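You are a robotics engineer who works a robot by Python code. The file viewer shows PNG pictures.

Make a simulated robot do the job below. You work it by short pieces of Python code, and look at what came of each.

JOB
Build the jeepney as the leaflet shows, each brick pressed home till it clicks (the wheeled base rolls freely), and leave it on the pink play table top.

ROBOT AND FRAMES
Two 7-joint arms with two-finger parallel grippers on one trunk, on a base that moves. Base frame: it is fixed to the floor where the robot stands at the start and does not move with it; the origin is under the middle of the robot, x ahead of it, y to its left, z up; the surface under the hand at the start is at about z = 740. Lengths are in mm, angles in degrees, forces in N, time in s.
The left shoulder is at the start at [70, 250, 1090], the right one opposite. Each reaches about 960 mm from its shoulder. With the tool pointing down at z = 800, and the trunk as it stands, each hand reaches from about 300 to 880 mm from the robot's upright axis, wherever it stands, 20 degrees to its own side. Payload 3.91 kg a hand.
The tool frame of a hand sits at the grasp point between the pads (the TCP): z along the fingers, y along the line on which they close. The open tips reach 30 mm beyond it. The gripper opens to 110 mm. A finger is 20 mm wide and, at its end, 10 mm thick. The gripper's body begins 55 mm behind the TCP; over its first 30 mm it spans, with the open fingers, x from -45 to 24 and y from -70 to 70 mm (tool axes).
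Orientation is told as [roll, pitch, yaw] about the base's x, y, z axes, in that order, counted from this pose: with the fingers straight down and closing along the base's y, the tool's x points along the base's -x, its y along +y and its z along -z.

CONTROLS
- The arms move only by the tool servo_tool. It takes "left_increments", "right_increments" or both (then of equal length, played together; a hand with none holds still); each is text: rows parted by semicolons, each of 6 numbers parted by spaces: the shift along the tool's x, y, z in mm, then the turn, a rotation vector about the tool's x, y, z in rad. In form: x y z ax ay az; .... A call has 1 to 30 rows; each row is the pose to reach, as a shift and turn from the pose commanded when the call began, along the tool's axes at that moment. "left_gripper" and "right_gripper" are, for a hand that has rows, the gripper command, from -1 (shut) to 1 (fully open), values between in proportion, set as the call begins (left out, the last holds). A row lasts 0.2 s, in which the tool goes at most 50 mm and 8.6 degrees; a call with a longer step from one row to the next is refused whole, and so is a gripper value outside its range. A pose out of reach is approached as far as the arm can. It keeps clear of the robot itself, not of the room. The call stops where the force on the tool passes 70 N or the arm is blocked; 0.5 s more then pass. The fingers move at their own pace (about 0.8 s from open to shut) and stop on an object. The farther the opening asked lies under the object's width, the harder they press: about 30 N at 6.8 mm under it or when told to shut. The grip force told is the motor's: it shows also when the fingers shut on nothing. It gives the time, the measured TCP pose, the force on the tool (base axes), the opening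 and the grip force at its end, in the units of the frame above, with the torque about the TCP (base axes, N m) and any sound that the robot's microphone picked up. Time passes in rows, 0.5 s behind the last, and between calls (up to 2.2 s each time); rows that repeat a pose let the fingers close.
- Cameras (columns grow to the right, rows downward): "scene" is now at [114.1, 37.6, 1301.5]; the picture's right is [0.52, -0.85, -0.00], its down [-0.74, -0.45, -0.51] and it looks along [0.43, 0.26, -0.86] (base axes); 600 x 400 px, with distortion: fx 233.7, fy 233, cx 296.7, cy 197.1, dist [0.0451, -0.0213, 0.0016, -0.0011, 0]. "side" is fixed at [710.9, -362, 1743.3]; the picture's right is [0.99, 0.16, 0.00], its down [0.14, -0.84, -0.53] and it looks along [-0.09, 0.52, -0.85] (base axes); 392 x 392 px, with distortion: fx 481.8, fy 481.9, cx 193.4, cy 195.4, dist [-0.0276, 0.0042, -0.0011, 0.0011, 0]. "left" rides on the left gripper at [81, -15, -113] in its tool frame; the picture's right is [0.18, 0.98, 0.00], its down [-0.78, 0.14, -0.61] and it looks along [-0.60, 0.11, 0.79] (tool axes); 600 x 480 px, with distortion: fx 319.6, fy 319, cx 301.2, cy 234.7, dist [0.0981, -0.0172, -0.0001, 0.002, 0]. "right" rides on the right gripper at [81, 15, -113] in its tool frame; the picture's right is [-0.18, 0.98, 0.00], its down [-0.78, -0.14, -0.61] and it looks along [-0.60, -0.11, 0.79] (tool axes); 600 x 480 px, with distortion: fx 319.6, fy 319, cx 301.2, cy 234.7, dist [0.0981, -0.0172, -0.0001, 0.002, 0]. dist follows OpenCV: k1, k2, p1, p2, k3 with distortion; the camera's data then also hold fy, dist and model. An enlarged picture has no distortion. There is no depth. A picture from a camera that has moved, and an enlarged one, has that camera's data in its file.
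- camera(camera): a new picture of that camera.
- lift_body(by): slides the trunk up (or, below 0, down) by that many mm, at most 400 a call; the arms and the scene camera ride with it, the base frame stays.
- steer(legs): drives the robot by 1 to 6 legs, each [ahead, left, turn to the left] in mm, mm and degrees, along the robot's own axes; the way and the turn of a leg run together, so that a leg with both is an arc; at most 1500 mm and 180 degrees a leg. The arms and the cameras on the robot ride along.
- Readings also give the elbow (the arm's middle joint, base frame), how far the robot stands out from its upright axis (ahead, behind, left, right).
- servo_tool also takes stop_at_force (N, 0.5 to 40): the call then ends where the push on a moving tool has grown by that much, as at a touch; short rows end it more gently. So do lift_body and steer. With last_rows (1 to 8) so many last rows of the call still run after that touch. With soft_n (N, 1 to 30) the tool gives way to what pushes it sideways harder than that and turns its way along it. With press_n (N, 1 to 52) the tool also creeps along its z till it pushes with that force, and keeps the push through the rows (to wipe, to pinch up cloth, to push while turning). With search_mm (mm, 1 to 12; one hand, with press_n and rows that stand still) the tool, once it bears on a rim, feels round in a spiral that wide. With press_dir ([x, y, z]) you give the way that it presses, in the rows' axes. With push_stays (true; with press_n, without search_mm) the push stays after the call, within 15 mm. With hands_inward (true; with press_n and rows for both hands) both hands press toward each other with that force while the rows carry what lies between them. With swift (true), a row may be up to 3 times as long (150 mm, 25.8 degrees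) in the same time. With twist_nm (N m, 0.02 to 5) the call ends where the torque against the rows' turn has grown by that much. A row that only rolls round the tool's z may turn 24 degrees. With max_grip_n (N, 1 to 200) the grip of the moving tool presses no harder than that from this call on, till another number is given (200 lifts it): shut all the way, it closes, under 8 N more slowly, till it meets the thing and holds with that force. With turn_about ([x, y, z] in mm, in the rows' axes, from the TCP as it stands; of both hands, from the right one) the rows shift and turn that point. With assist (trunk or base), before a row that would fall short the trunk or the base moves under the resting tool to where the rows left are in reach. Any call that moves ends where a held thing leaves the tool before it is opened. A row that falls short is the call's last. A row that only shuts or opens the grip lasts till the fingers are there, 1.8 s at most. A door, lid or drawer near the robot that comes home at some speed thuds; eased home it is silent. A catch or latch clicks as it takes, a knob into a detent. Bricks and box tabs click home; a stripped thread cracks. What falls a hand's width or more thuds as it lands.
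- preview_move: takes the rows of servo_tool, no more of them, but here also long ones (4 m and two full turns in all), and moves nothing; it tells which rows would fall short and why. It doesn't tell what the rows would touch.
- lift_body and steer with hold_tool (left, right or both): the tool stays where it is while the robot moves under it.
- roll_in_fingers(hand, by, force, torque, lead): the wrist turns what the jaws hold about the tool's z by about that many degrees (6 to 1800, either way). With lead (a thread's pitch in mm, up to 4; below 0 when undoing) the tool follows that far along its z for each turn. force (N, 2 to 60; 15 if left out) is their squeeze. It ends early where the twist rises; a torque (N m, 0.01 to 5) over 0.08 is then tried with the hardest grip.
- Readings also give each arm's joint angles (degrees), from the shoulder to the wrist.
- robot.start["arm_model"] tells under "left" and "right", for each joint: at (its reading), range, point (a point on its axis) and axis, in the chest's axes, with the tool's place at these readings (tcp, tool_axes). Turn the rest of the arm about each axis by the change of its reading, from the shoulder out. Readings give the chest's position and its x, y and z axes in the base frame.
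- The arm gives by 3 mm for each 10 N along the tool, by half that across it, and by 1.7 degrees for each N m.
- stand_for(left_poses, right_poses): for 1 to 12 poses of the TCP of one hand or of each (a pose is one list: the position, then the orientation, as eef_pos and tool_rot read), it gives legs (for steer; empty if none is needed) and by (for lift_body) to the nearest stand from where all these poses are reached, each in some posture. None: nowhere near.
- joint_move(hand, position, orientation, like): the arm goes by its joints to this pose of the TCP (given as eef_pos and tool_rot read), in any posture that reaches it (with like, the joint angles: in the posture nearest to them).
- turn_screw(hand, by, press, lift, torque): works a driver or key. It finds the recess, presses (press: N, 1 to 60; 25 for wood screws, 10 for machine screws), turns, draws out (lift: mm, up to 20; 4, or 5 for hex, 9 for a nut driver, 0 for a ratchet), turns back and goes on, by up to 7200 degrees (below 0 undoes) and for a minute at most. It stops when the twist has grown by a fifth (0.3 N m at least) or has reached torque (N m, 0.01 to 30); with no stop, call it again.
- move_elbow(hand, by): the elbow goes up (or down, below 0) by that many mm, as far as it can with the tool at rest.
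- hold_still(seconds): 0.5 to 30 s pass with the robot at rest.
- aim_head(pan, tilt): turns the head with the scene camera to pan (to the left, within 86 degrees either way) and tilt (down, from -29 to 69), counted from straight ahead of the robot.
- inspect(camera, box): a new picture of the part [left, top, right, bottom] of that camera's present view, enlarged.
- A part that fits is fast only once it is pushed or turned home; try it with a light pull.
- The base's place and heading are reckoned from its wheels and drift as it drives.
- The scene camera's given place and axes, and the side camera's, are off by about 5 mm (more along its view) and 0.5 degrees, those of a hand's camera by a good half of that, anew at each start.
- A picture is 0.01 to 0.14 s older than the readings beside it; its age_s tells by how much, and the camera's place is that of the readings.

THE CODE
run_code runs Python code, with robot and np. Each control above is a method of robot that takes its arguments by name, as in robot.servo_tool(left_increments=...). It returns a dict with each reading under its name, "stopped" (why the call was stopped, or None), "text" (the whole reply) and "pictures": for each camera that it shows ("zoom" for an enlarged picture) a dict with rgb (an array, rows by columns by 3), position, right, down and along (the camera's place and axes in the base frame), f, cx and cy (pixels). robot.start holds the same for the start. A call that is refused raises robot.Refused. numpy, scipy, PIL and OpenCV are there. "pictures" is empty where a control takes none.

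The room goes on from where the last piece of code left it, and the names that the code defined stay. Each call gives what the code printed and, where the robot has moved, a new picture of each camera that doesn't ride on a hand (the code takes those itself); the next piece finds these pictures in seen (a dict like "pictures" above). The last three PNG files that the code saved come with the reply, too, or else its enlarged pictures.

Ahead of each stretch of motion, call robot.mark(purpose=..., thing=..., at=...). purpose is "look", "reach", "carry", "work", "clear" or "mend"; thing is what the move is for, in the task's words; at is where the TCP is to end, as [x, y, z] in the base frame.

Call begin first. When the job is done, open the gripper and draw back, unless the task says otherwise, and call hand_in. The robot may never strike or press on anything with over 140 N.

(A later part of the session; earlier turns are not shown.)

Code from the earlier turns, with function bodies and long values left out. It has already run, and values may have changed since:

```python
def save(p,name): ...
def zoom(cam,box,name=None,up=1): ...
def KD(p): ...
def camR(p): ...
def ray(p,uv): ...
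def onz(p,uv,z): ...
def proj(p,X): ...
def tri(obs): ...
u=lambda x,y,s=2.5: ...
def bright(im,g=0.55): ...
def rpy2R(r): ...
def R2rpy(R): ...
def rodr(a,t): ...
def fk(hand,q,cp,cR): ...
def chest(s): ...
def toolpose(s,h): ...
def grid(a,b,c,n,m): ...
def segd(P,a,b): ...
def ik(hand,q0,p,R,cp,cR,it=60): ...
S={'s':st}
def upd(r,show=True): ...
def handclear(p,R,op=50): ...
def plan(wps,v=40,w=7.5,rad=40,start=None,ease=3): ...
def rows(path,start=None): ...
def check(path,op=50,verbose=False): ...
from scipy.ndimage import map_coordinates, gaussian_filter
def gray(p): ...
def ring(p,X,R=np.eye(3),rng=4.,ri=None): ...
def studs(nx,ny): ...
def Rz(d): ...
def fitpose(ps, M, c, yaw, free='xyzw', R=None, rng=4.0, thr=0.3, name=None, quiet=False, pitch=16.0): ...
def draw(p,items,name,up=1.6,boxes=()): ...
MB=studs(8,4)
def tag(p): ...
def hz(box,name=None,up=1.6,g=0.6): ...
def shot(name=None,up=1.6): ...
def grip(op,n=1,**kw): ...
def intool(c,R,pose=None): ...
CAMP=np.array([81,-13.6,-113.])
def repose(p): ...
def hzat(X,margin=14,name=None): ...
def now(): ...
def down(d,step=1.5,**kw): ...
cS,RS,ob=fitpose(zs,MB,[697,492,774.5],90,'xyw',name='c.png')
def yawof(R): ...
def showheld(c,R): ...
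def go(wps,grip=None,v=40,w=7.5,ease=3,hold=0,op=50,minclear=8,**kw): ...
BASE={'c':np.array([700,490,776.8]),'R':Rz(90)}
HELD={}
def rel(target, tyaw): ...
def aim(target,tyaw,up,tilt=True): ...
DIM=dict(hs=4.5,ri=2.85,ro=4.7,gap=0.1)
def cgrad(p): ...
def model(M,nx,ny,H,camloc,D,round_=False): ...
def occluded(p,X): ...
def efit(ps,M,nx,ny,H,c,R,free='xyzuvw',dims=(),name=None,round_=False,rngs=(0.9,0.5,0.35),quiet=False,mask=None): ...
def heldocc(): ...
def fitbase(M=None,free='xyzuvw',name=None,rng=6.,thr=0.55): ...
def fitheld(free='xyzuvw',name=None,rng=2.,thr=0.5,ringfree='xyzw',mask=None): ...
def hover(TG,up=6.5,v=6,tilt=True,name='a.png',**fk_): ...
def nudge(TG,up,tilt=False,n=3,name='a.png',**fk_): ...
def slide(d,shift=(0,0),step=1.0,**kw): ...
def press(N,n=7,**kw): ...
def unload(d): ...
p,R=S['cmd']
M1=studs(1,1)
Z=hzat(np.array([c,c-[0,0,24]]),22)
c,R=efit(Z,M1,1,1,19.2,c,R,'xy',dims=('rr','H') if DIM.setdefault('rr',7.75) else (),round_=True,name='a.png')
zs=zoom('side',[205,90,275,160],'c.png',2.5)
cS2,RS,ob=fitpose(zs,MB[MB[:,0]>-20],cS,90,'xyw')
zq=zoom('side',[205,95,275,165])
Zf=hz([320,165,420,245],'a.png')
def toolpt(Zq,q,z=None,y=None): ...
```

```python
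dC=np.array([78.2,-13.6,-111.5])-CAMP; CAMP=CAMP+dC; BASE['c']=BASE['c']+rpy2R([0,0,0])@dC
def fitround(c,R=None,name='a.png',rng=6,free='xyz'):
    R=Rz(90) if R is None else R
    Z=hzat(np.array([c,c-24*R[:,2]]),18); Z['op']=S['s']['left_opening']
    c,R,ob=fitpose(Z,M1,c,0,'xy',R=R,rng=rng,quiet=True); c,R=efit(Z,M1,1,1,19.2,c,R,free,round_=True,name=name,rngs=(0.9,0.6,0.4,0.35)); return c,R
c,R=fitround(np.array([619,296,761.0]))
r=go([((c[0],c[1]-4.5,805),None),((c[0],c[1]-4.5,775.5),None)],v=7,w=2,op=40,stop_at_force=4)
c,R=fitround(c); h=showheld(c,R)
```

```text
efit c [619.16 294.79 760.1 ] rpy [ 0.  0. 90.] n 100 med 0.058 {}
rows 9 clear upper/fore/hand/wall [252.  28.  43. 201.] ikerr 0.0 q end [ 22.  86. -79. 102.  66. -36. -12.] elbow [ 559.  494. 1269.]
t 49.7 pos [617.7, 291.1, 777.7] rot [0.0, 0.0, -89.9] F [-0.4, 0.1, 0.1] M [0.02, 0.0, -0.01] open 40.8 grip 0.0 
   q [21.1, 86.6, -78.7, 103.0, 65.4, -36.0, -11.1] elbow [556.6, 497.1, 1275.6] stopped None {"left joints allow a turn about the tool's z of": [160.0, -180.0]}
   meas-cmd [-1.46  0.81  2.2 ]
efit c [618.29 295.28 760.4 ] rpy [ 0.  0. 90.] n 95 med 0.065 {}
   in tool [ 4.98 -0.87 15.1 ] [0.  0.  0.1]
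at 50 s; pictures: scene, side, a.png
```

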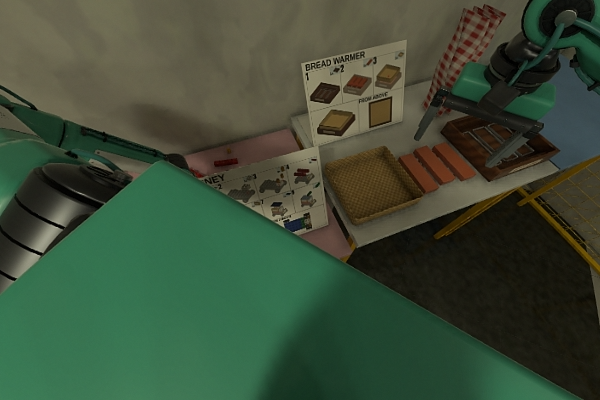

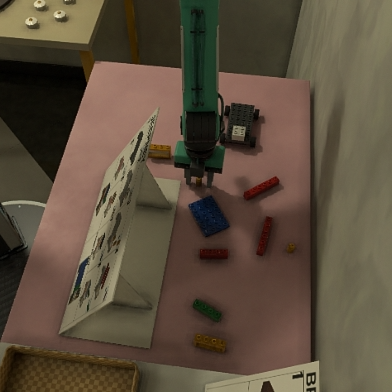

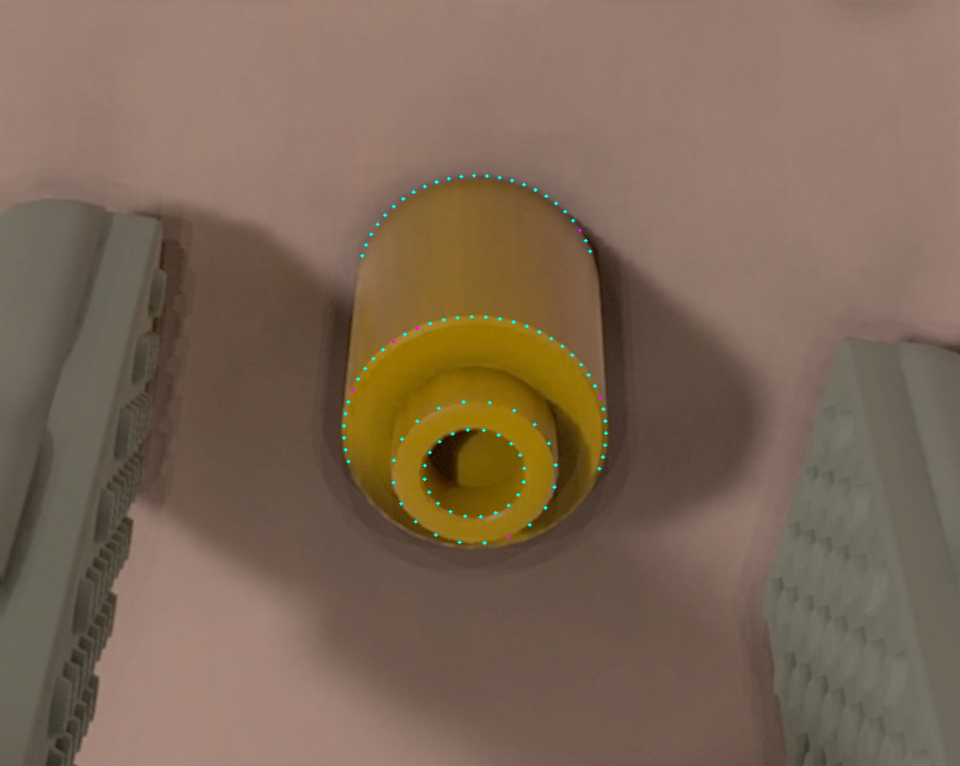

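```python
p,R_=S['cmd']
r=go([(p+[-0.8,0.7,-2.0],None)],grip=0,hold=2,op=40)
c,R=fitround(c,name='a.png',rng=3); h=showheld(c,R)
HELD.update(on=True,h=h,M=M1,n=(1,1),H=19.2,round=True)
assert r['left_opening']>12
TG=((-56,-24,19.2),90)
seat=BASE['c']+BASE['R']@np.array(TG[0]); print(seat)
robot.mark(purpose='carry',thing='round yellow 1x1 brick',at=[float(seat[0]+4.2),float(seat[1]),808])
p,R_=S['cmd']
r=go([(p+[2,-2,50],None),((680,340,845),[0,0,-60]),((seat[0]+4.2,seat[1],838),[0,0,0.3])],v=22,op=16,minclear=20)
shot('b.png')
```

```text
rows 3 clear upper/fore/hand/wall [251.  27.  43. 203.] ikerr 0.0 q end [ 21.  86. -79. 102.  65. -36. -11.] elbow [ 560.  494. 1268.]
t 50.4 pos [617.8, 291.4, 776.7] rot [-0.1, 0.0, -89.9] F [-0.3, -0.5, 2.4] M [0.02, -0.03, -0.02] open 14.2 grip 29.8 
   q [21.0, 86.5, -78.7, 102.9, 65.5, -35.9, -11.2] elbow [555.7, 495.6, 1272.5] stopped None {'left_mean force': [-0.76, 0.06, 2.7], 'right_mean force': [0.13, -0.08, -0.01], "left joints allow a turn about the tool's z of": [160.0, -180.0]}
   meas-cmd [-0.56  0.41  3.2 ]
efit c [618.57 295.35 758.37] rpy [ 0.  0. 90.] n 79 med 0.058 {}
   in tool [ 4.35  0.24 15.13] [-0.1  0.   0.1]
[724.02 430.04 794.95]
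rows 17 clear upper/fore/hand/wall [253.  27.  44.  96.] ikerr 0.0 q end [ 22.  96. -82.  86. 108. -33.  31.] elbow [ 542.  516. 1337.]
t 54.2 pos [726.1, 431.3, 839.8] rot [-0.1, 0.5, 0.3] F [-0.4, 0.0, -0.2] M [-0.04, 0.0, 0.01] open 14.2 grip 30.1 
   q [25.1, 97.3, -84.0, 86.8, 107.9, -32.9, 30.4] elbow [539.2, 519.2, 1341.0] stopped None {"left joints allow a turn about the tool's z of": [200.0, -140.0]}
   meas-cmd [-2.12  1.26  1.8 ]
at 54 s; pictures: scene, side, a.png, b.png
```

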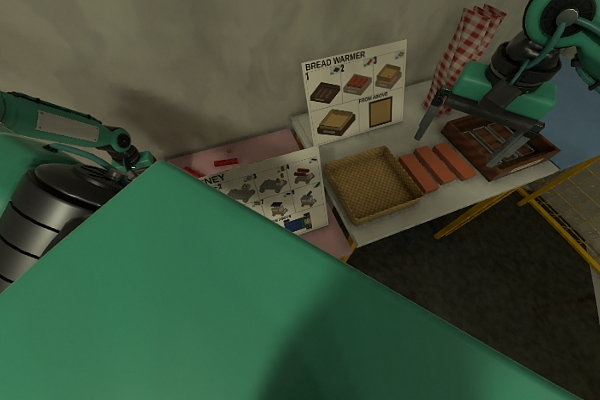

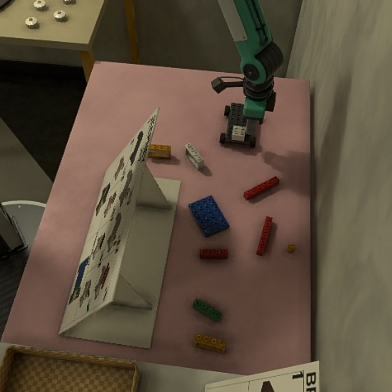

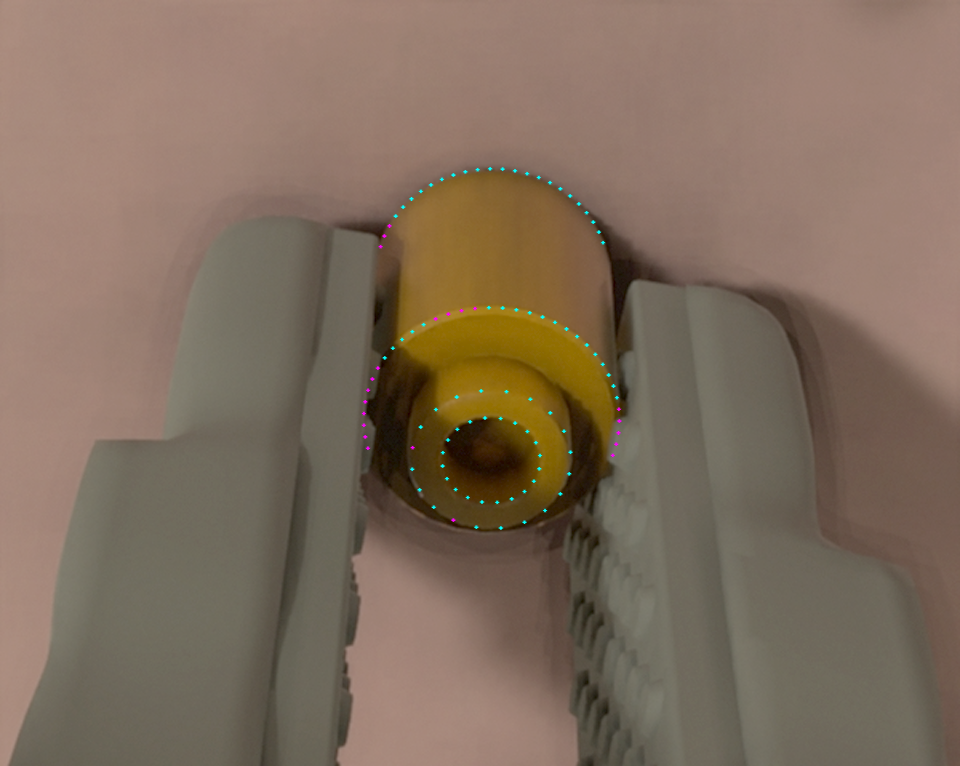

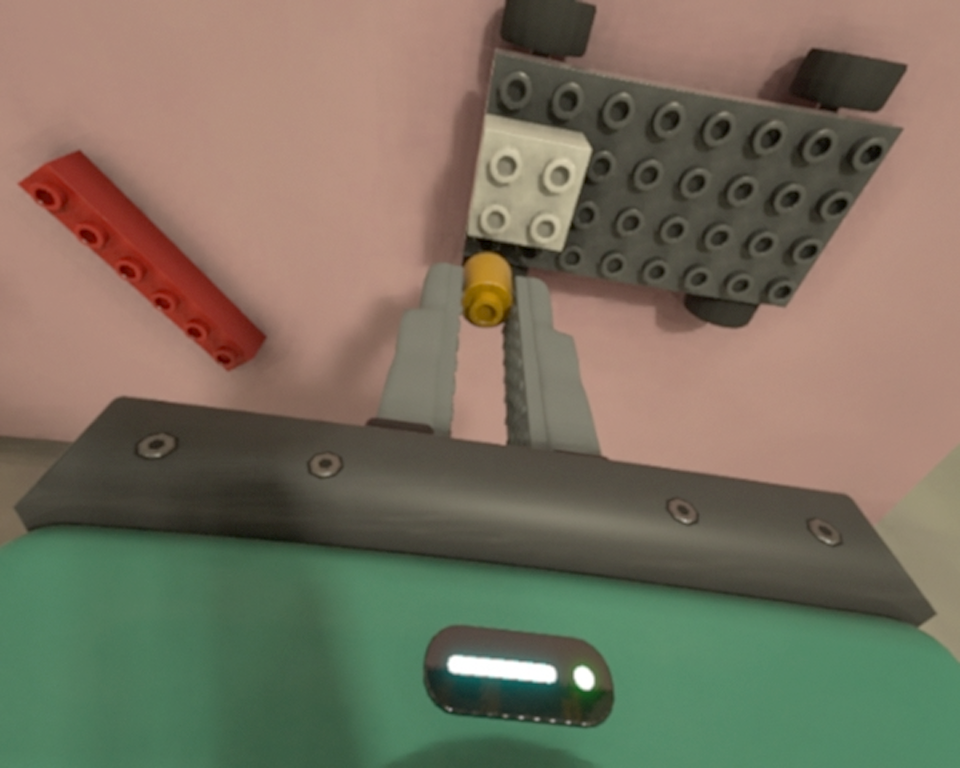

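```python
def placed(M,t,yaw=0): return M@Rz(yaw).T+np.array(t)
W22=placed(studs(2,2),(-48,0,19.2))
BASE['M']=np.vstack([MB[~((MB[:,0]<-20)&(np.abs(MB[:,1])<10))&~((MB[:,0]<-20)&(MB[:,1]<0))],W22])
fitbase(name='a.png'); fitheld('xyz',name='b.png',ringfree='xy'); rel(*TG)
zs=zoom('side',[215,100,281,166],'c.png',2.5)
```

```text
fit c [699.2  485.87 773.53] rpy [ 0.09 -0.03 90.47] n 27 / 27 med/max err 0.03 0.11 score 0.96
efit c [699.26 485.89 773.48] rpy [ 0.19 -0.06 90.49] n 1064 med 0.035 {}
efit c [723.49 430.13 823.56] rpy [   0.    -0.5 -179.8] n 81 med 0.088 {}
   in tool [ 4.61  0.14 14.48] [-0.1  0.   0.1]
   err top (along,across,up) [ 0.09  0.42 31.01] bottom [ 0.07  0.54 31.01] rot [ 0.3   0.06 -0.29]
at 54 s; pictures: a.png, b.png, c.png
```

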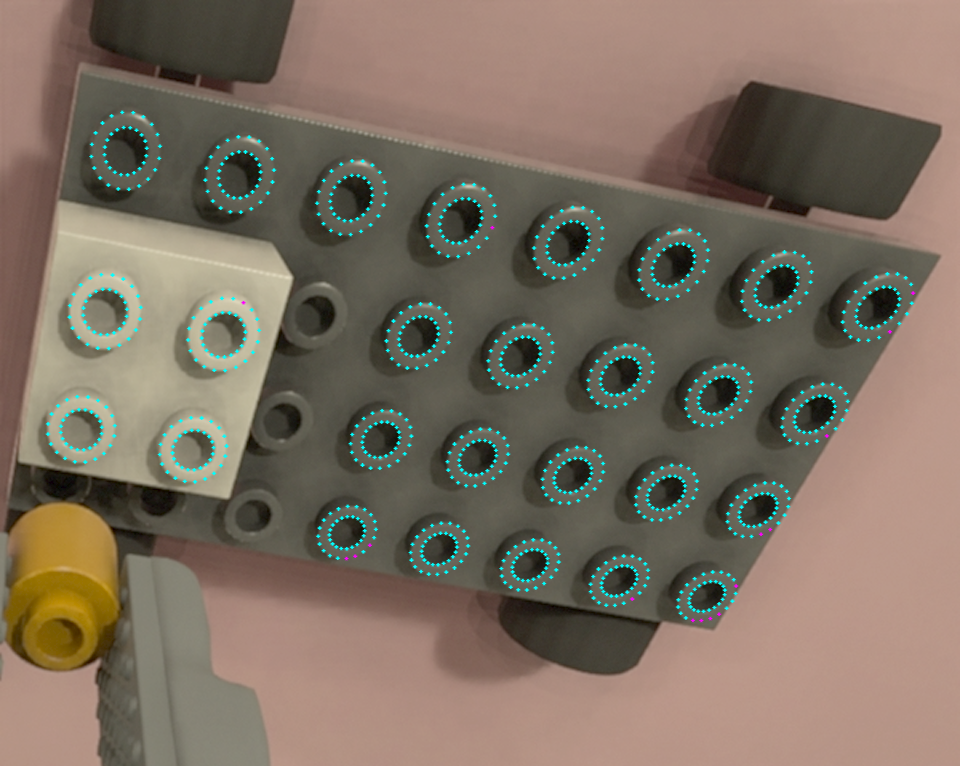

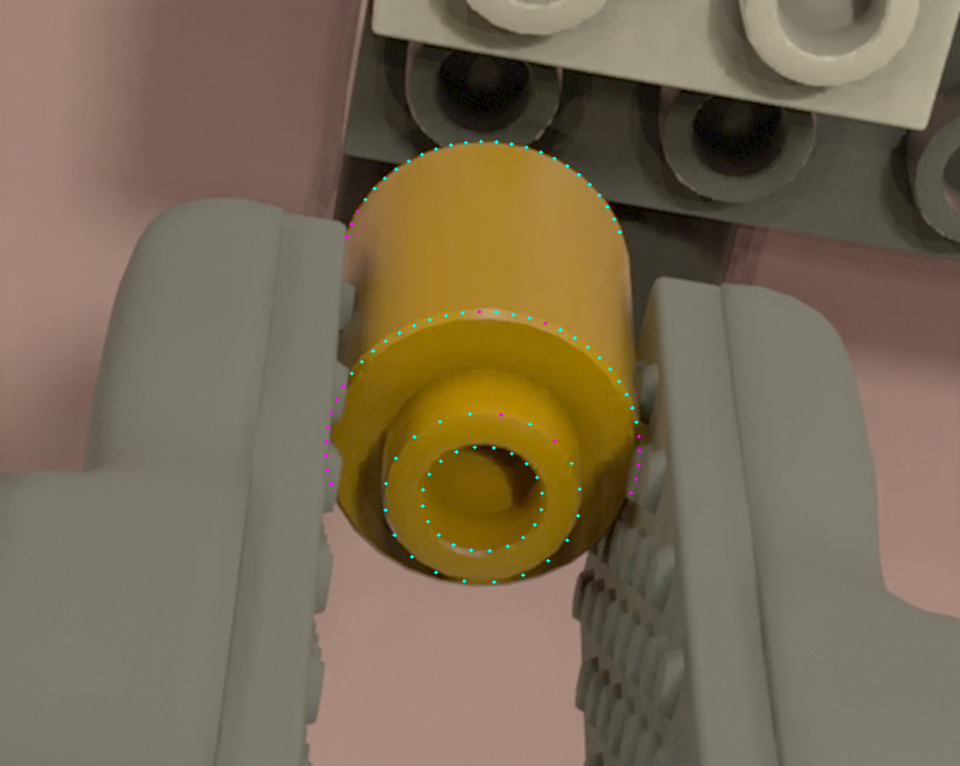

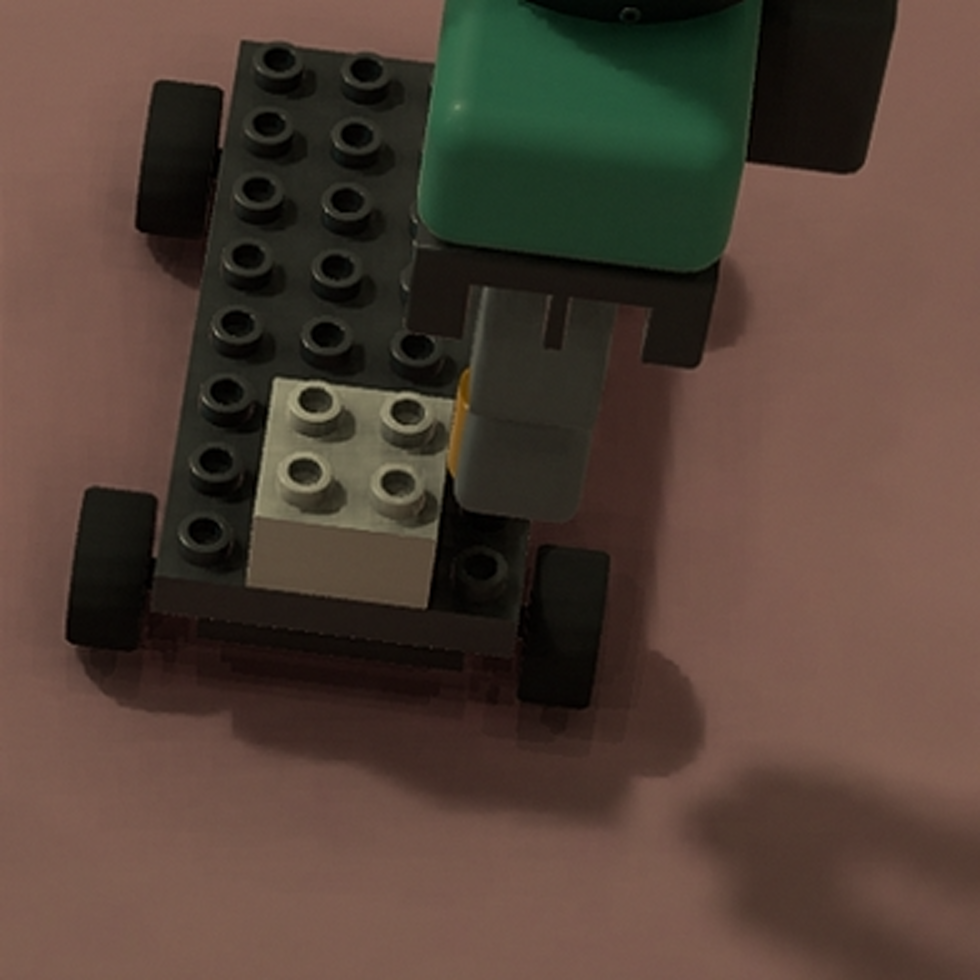

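```python
def sidebase(zs,M,c0=None,name=None):
    c0=S.get('cS',cS2) if c0 is None else c0
    c,R,ob=fitpose(zs,M,c0,90.2,'xyw',thr=0.6,rng=4,name=name); S['cS']=c; return c,R
def sliver(zs,M,sgn):
    cs,Rs=sidebase(zs,M); cl=BASE['R'].T@(HELD['c']-BASE['c']); cw=cs+Rs@cl
    im=zs['rgb'].astype(float); yl=(im[...,0]-im[...,2])/(im.sum(2)+10); out=[]
    for hh in (-10,-13,-16,-19):
        t=np.linspace(-2,2,81); X=cw+np.c_[sgn*(7.68+t),0*t,0*t+hh]; uv=proj(zs,X); v=map_coordinates(yl,[uv[:,1],uv[:,0]],order=1); g=-np.gradient(gaussian_filter(v,3)); out.append(sgn*t[g.argmax()])
    print('   side camera: true x minus hand fit',np.round(out,2))
MS=np.vstack([MB[MB[:,1]>20],W22]); sliver(zs,MS,-1)
a=aim((-56,-27,19.2),90,7.0,tilt=False); a=(a[0],S['cmd'][1]); p=S['cmd'][0]
go([(np.array([a[0][0],a[0][1],p[2]-6]),None),a],v=5,w=2,op=16,stop_at_force=3)
fitbase(rng=3); fitheld('xy',name='b.png',ringfree='xy'); rel(*TG)
zs=zoom('side',[215,100,281,166],'c.png',2.5); sliver(zs,MS,-1)
```

```text
fit c [695.89 488.31 774.5 ] rpy [ 0.    0.   90.23] n 12 / 12 med/max err 0.15 0.39 score 0.97
   side camera: true x minus hand fit [-0.4  0.6  0.5  0.4]
rows 7 clear upper/fore/hand/wall [285. 175. 124.  93.] ikerr 0.0 q end [ 25.  93. -85.  82. 108. -32.  30.] elbow [ 548.  512. 1315.]
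t 55.9 pos [730.2, 431.3, 814.5] rot [-0.2, 0.4, 0.2] F [-0.3, 0.3, 0.5] M [-0.01, 0.01, -0.04] open 14.2 grip 30.1 
   q [24.5, 94.0, -84.7, 83.4, 108.8, -31.7, 29.1] elbow [544.9, 514.1, 1321.6] stopped None {"left joints allow a turn about the tool's z of": [200.0, -140.0]}
   meas-cmd [-1.36  1.27  0.53]
fit c [699.13 485.45 773.68] rpy [ 0.04 -0.   90.44] n 27 / 27 med/max err 0.03 0.11 score 0.97
efit c [699.2  485.46 773.67] rpy [ 0.12  0.02 90.45] n 1069 med 0.038 {}
efit c [727.08 429.95 799.52] rpy [   0.1   -0.4 -179.9] n 74 med 0.127 {}
   in tool [ 4.38 -0.01 14.48] [-0.1  0.   0.1]
   err top (along,across,up) [ 0.26 -3.39  6.68] bottom [ 0.23 -3.28  6.68] rot [ 0.28  0.07 -0.35]
fit c [695.88 488.33 774.5 ] rpy [ 0.    0.   90.23] n 11 / 12 med/max err 0.15 0.40 score 0.97
   side camera: true x minus hand fit [-1.45 -1.35 -1.45 -1.3 ]
at 56 s; pictures: scene, side, b.png, c.png
```

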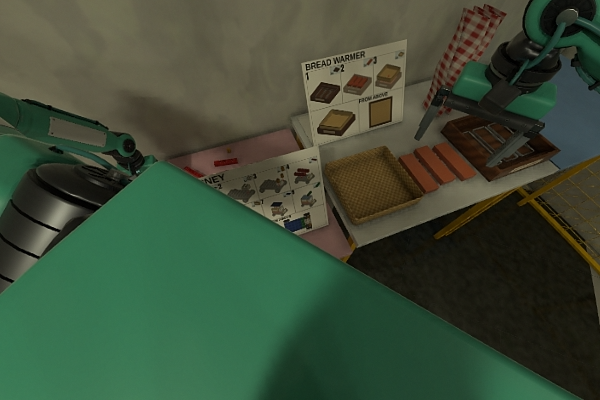

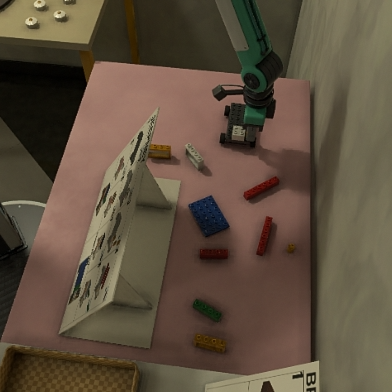

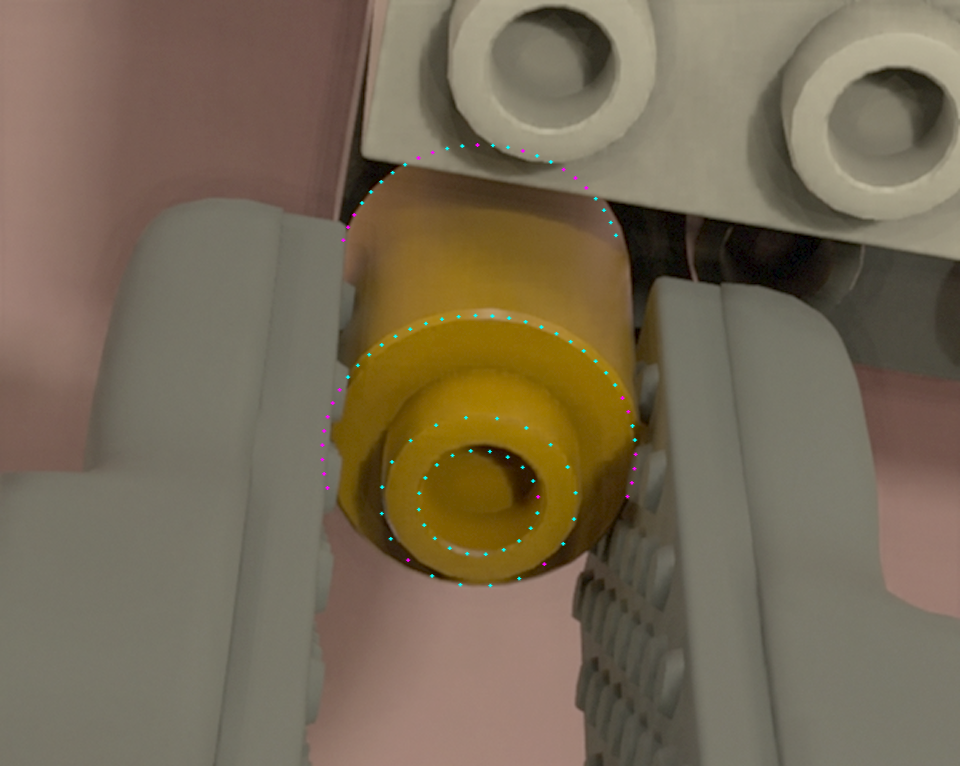

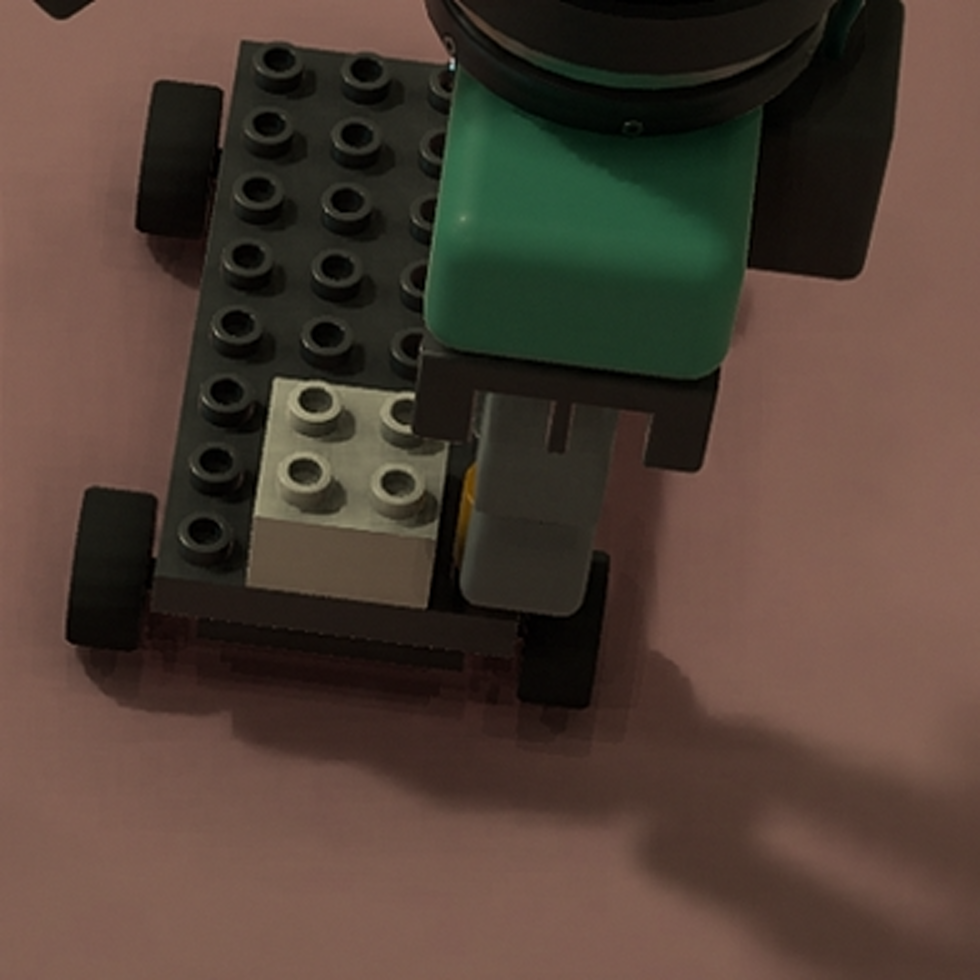

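```python
def sliver(zs,M,sgn):
    cs,Rs=sidebase(zs,M); cl=BASE['R'].T@(HELD['c']-BASE['c']); cw=cs+Rs@cl
    im=zs['rgb'].astype(float); yl=(im[...,0]-im[...,2]); out=[]
    for hh in (-7,-10,-13,-16,-19):
        t=np.linspace(-2,2,81); X=cw+np.c_[sgn*(7.68+t),0*t,0*t+hh]; uv=proj(zs,X); v=map_coordinates(yl,[uv[:,1],uv[:,0]],order=1); g=-np.gradient(gaussian_filter(v,3)); out.append(sgn*t[g.argmax()])
    print('   side camera: true x minus hand fit',np.round(out,2))
HELD['h']=(np.array([4.6,0.12,14.5]),HELD['h'][1])
topmask=lambda P:P[:,2]>-6
fitheld('xy',name='b.png',ringfree='',mask=topmask); rel(*TG); sliver(zs,MS,-1)
```

```text
efit c [726.82 430.02 799.51] rpy [   0.1   -0.4 -179.9] n 60 med 0.105 {}
   in tool [ 4.64  0.06 14.5 ] [-0.1  0.   0.1]
   err top (along,across,up) [ 0.34 -3.14  6.66] bottom [ 0.3  -3.02  6.66] rot [ 0.28  0.07 -0.35]
fit c [695.88 488.33 774.5 ] rpy [ 0.    0.   90.23] n 11 / 12 med/max err 0.15 0.43 score 0.97
   side camera: true x minus hand fit [-0.3  -0.4  -0.55 -0.4  -0.45]
at 56 s; pictures: b.png
```

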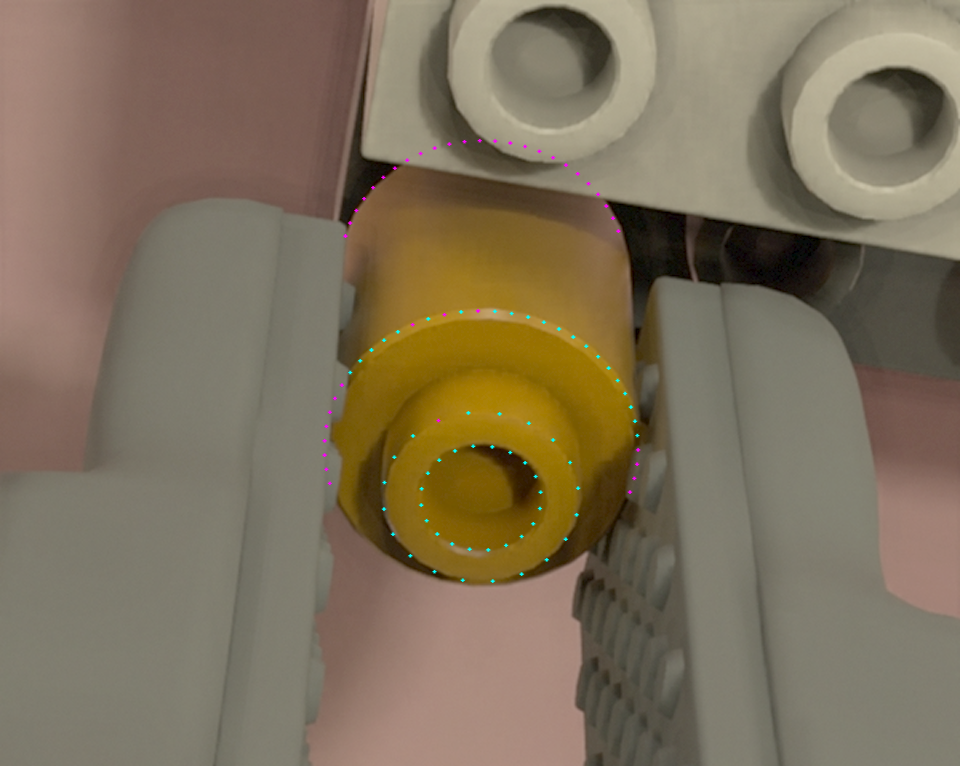

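```python
RK=dict(free='xy',ringfree='',mask=topmask)
nudge(((-56,-24.4,19.2),90),5.6,name='b.png',**RK); rel(*TG)
zs=zoom('side',[215,100,281,166],'c.png',2.5); sliver(zs,MS,-1)
```

```text
t 56.6 pos [727.8, 429.2, 815.6] rot [-0.3, 0.1, 0.6] F [-0.9, 0.0, -0.7] M [-0.01, 0.01, 0.0] open 14.2 grip 30.3 
   q [24.3, 94.2, -84.8, 84.0, 108.2, -30.8, 30.3] elbow [544.7, 514.5, 1322.3] stopped None {"left joints allow a turn about the tool's z of": [200.0, -140.0]}
fit c [698.59 486.11 773.34] rpy [ 0.14 -0.04 90.38] n 27 / 27 med/max err 0.03 0.10 score 0.96
efit c [698.65 486.1  773.36] rpy [ 0.18 -0.   90.38] n 1061 med 0.035 {}
efit c [724.52 429.65 798.43] rpy [   0.2   -0.1 -179.5] n 55 med 0.121 {}
   in tool [ 4.27  0.08 14.5 ] [-0.1  0.   0.1]
   err top (along,across,up) [-0.62 -1.02  5.95] bottom [-0.7  -1.05  5.95] rot [-0.08  0.2   0.12]
   err top (along,across,up) [-0.62 -1.42  5.95] bottom [-0.7  -1.45  5.95] rot [-0.08  0.2   0.12]
fit c [695.89 488.33 774.5 ] rpy [ 0.    0.   90.23] n 11 / 12 med/max err 0.16 0.37 score 0.97
   side camera: true x minus hand fit [-0.65 -0.75 -0.85 -0.9  -0.75]
at 57 s; pictures: scene, side, b.png, c.png
```

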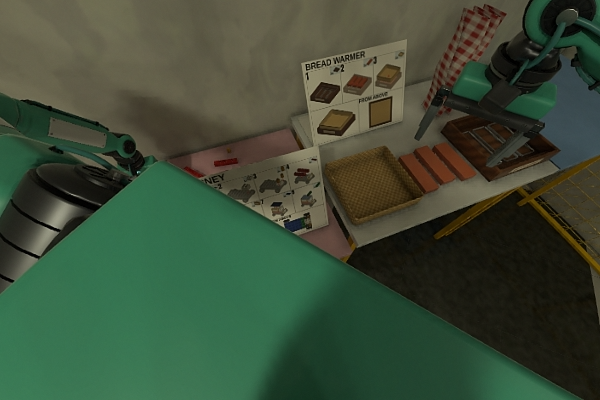

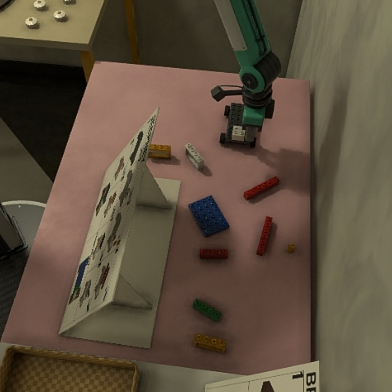

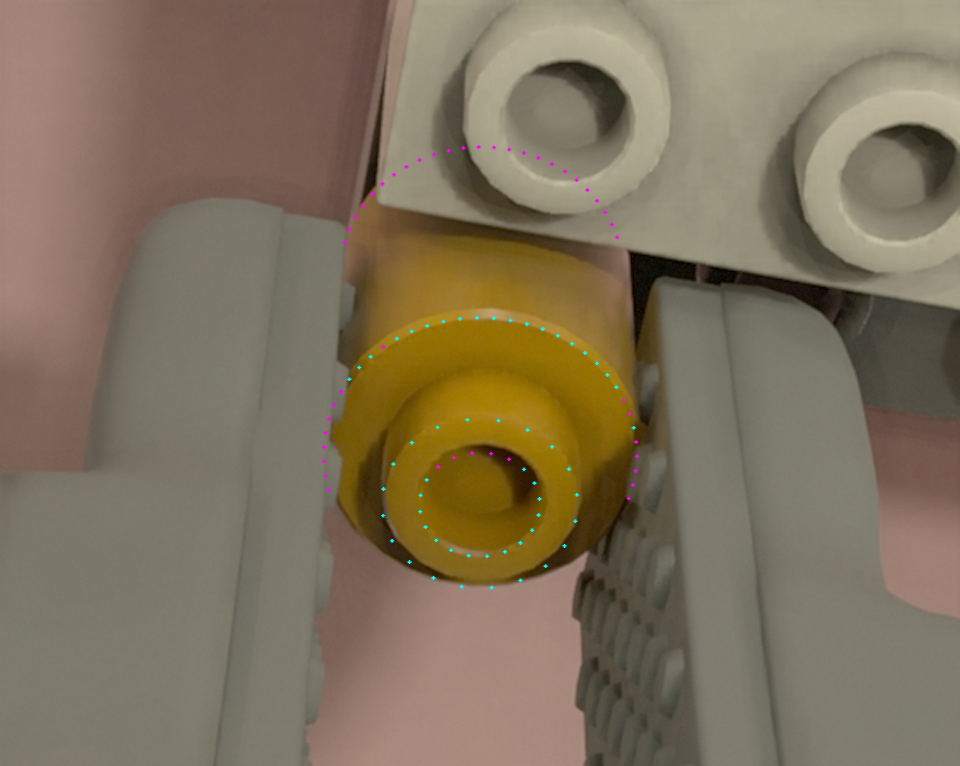

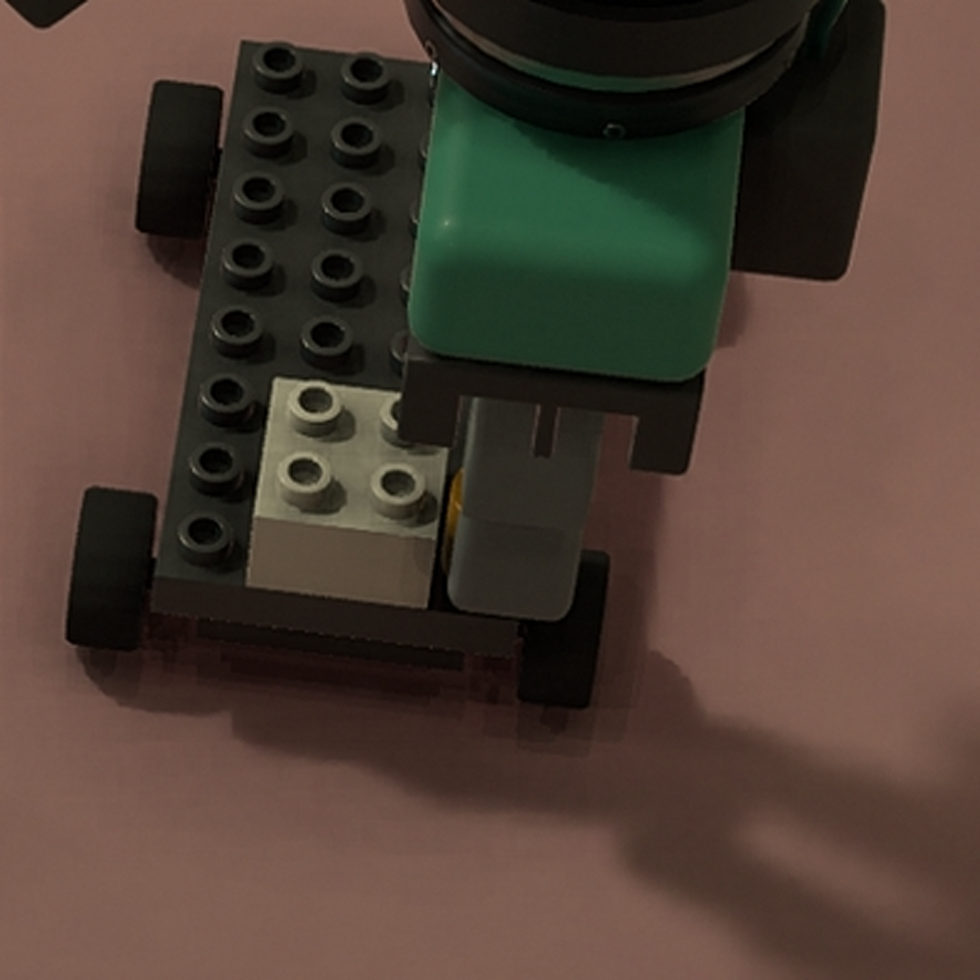

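```python
def keepheld(name='b.png'):
    tp,tR=now(); c=tp+tR@HELD['h'][0]; R=tR@HELD['h'][1]; M=HELD['M']; HELD.update(c=c,R=R)
    Z=hzat(c+np.vstack([M,M-[0,0,HELD['H']+4.5]])@R.T,14); c2,_,_=fitpose(Z,M,c,0,'xy',R=R,rng=2.5,quiet=True); print('   apparent in-hand shift',tR.T@(c2-c))
    if name: draw(Z,[(M,c,R)],name)
    return Z
HELD['h']=(np.array([4.7,0.1,14.5]),HELD['h'][1]); keepheld(None)
robot.mark(purpose='work',thing='round yellow 1x1 brick',at=[728,430,807])
r=slide(6,(-0.7,0.6),step=0.8,stop_at_force=3)
fitbase(rng=3,name='a.png'); keepheld(); rel(*TG)
zs=zoom('side',[215,100,281,166],'c.png',2.5); sliver(zs,MS,-1)
```

```text
apparent in-hand shift [ 0.24  0.14 -0.  ]
t 58.2 pos [725.9, 429.9, 812.4] rot [-0.3, 0.0, 0.6] F [0.9, -0.5, 0.8] M [-0.04, 0.0, -0.03] open 14.2 grip 29.9 
   q [24.1, 94.0, -84.9, 83.8, 108.4, -30.5, 30.2] elbow [545.7, 513.6, 1322.4] stopped stopped in row 5 (left hand): the force on the tool changed by as much as was asked; the commanded pose now lies on the row's line, as far along as the tool got {"left joints allow a turn about the tool's z of": [200.0, -140.0], 'stopped in row 5 (left hand)': "the force on the tool changed by as much as was asked; the commanded pose now lies on the row's line, as far along as the tool got"}
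   moved [-1.9  0.7 -3.2] []
fit c [698.85 485.17 772.19] rpy [ 0.01  0.   90.3 ] n 27 / 27 med/max err 0.03 0.11 score 0.96
efit c [698.93 485.2  772.15] rpy [ 0.11  0.   90.31] n 1063 med 0.038 {}
   apparent in-hand shift [ 0.24  0.14 -0.  ]
   err top (along,across,up) [ 0.94 -0.15  3.91] bottom [ 0.86 -0.2   3.91] rot [-0.12  0.2   0.19]
fit c [695.82 487.81 774.5 ] rpy [ 0.    0.   90.21] n 11 / 12 med/max err 0.18 0.32 score 0.97
   side camera: true x minus hand fit [ 0.05 -0.15  0.1  -0.1  -0.25]
at 58 s; pictures: scene, side, a.png, b.png, c.png
```

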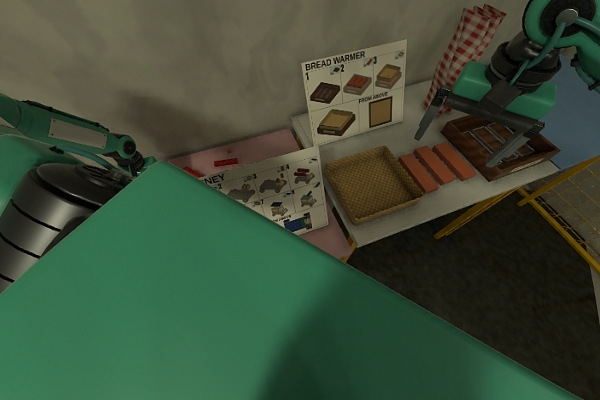

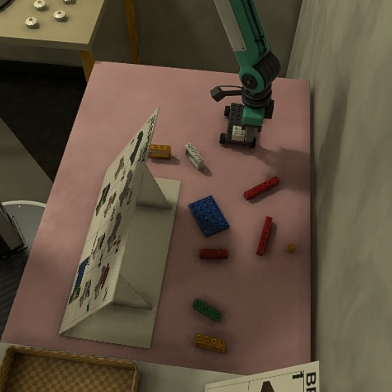

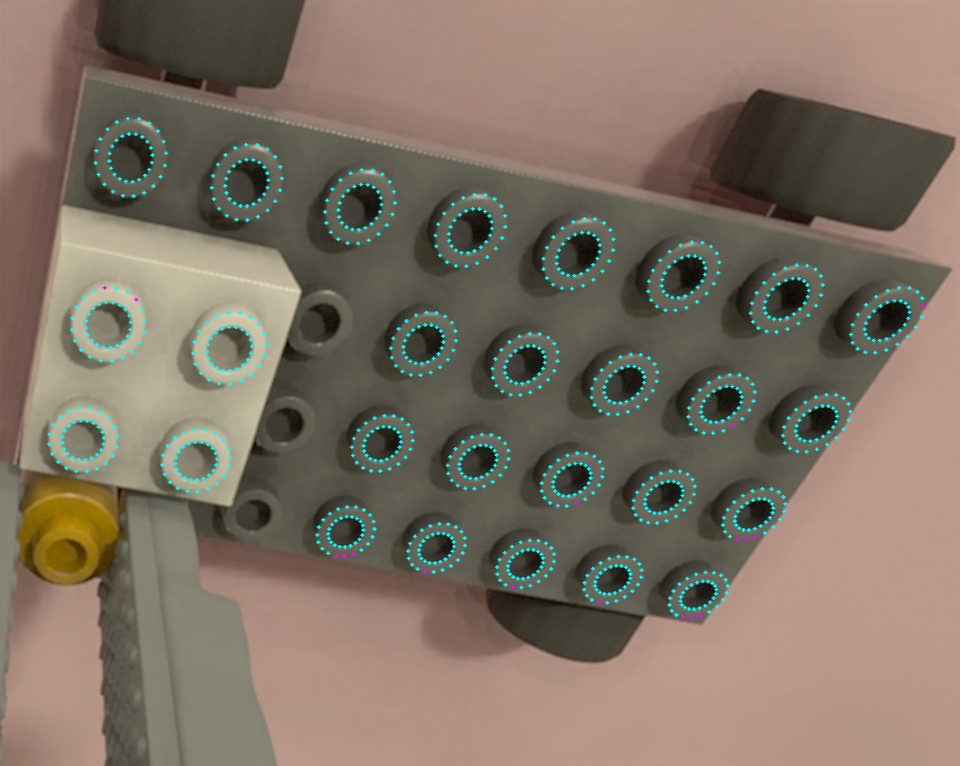

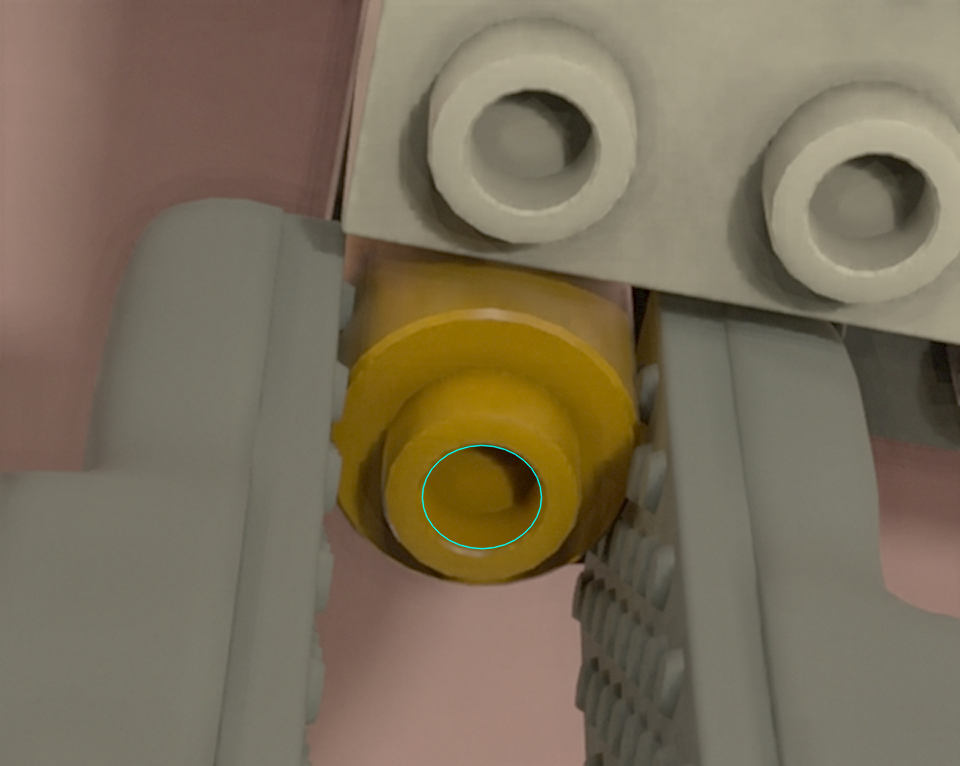

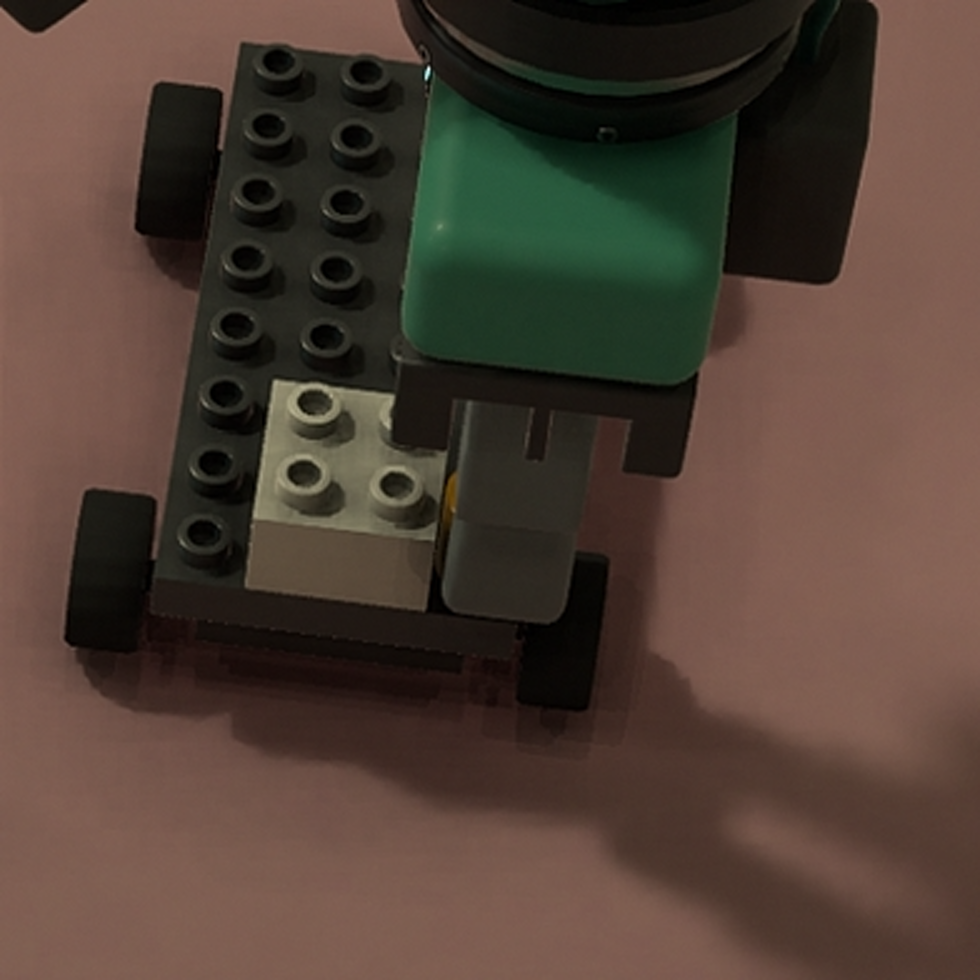

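```python
def seq(offs,**kw):
    p,R=S['cmd']; path=[(p+np.array(o,float),R) for o in offs]; m0=toolpose(S['s'],'left')[0]
    r=upd(robot.servo_tool(left_increments=rows(path,S['cmd']),**kw)); m1=toolpose(r,'left')[0]
    S['cmd']=(np.array([*path[-1][0][:2],p[2]+m1[2]-m0[2]]),R) if r['stopped'] else path[-1]
    print('   moved',m1-m0); return r
seq([(0,0,1.2),(0,-0.5,1.4),(0,-0.8,1.2),(0,-0.8,1.0)])
fitbase(rng=3); keepheld(); rel(*TG)
```

```text
t 59.1 pos [726.4, 429.4, 815.0] rot [-0.3, 0.0, 0.6] F [0.1, 0.7, -0.4] M [0.0, 0.0, 0.0] open 14.2 grip 29.4 
   q [24.1, 94.2, -84.9, 84.1, 108.2, -30.5, 30.3] elbow [545.6, 514.8, 1321.6] stopped None {"left joints allow a turn about the tool's z of": [200.0, -140.0]}
   moved [ 0.5 -0.5  2.6]
fit c [699.19 484.4  771.98] rpy [ 0.03 -0.03 90.09] n 27 / 27 med/max err 0.04 0.14 score 0.96
efit c [699.25 484.4  771.97] rpy [ 0.1  -0.02 90.09] n 1060 med 0.036 {}
   apparent in-hand shift [ 0.24  0.1  -0.  ]
   err top (along,across,up) [ 1.05 -0.04  5.11] bottom [ 0.95 -0.08  5.11] rot [-0.1   0.22  0.41]
at 59 s; pictures: scene, side, b.png
```

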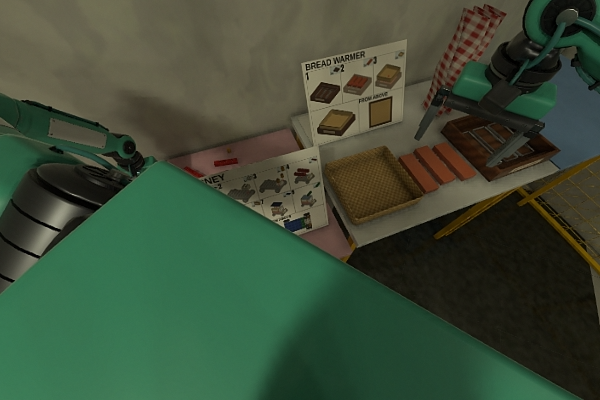

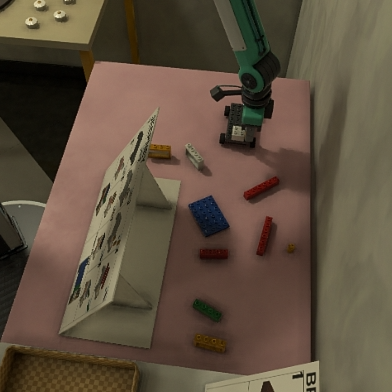

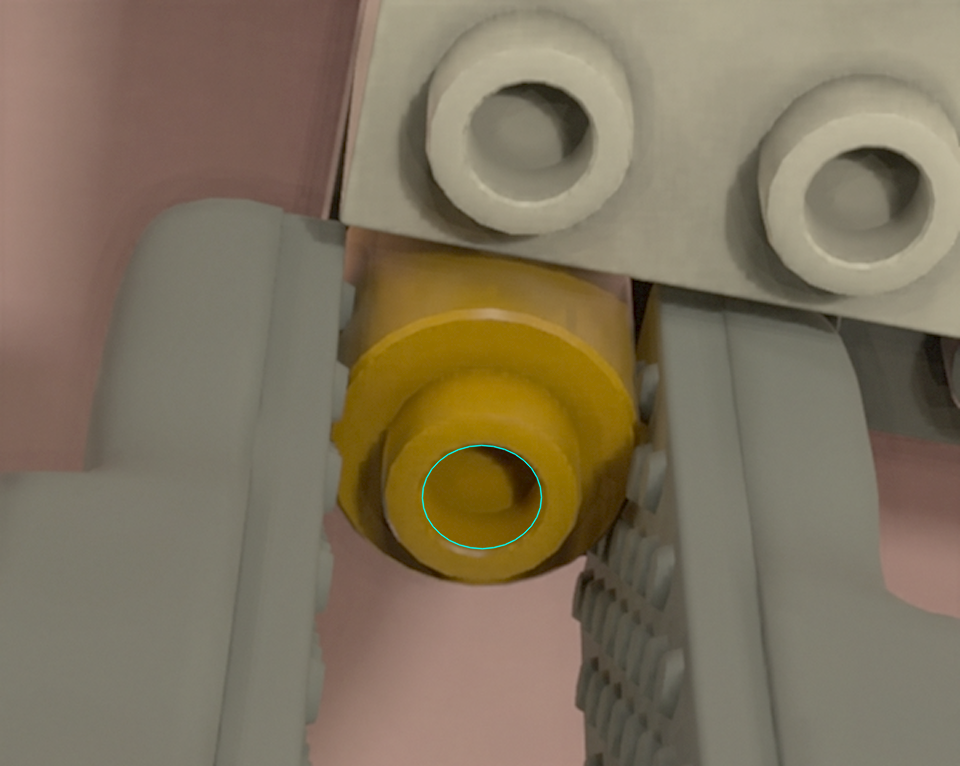

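```python
zs=zoom('side',[215,100,281,166],'c.png',2.5); sliver(zs,MS,-1)
```

```text
fit c [695.64 487.5  774.5 ] rpy [ 0.    0.   90.01] n 11 / 12 med/max err 0.12 0.36 score 0.97
   side camera: true x minus hand fit [-0.45 -0.55 -0.4  -0.2   1.9 ]
at 59 s; pictures: c.png
```

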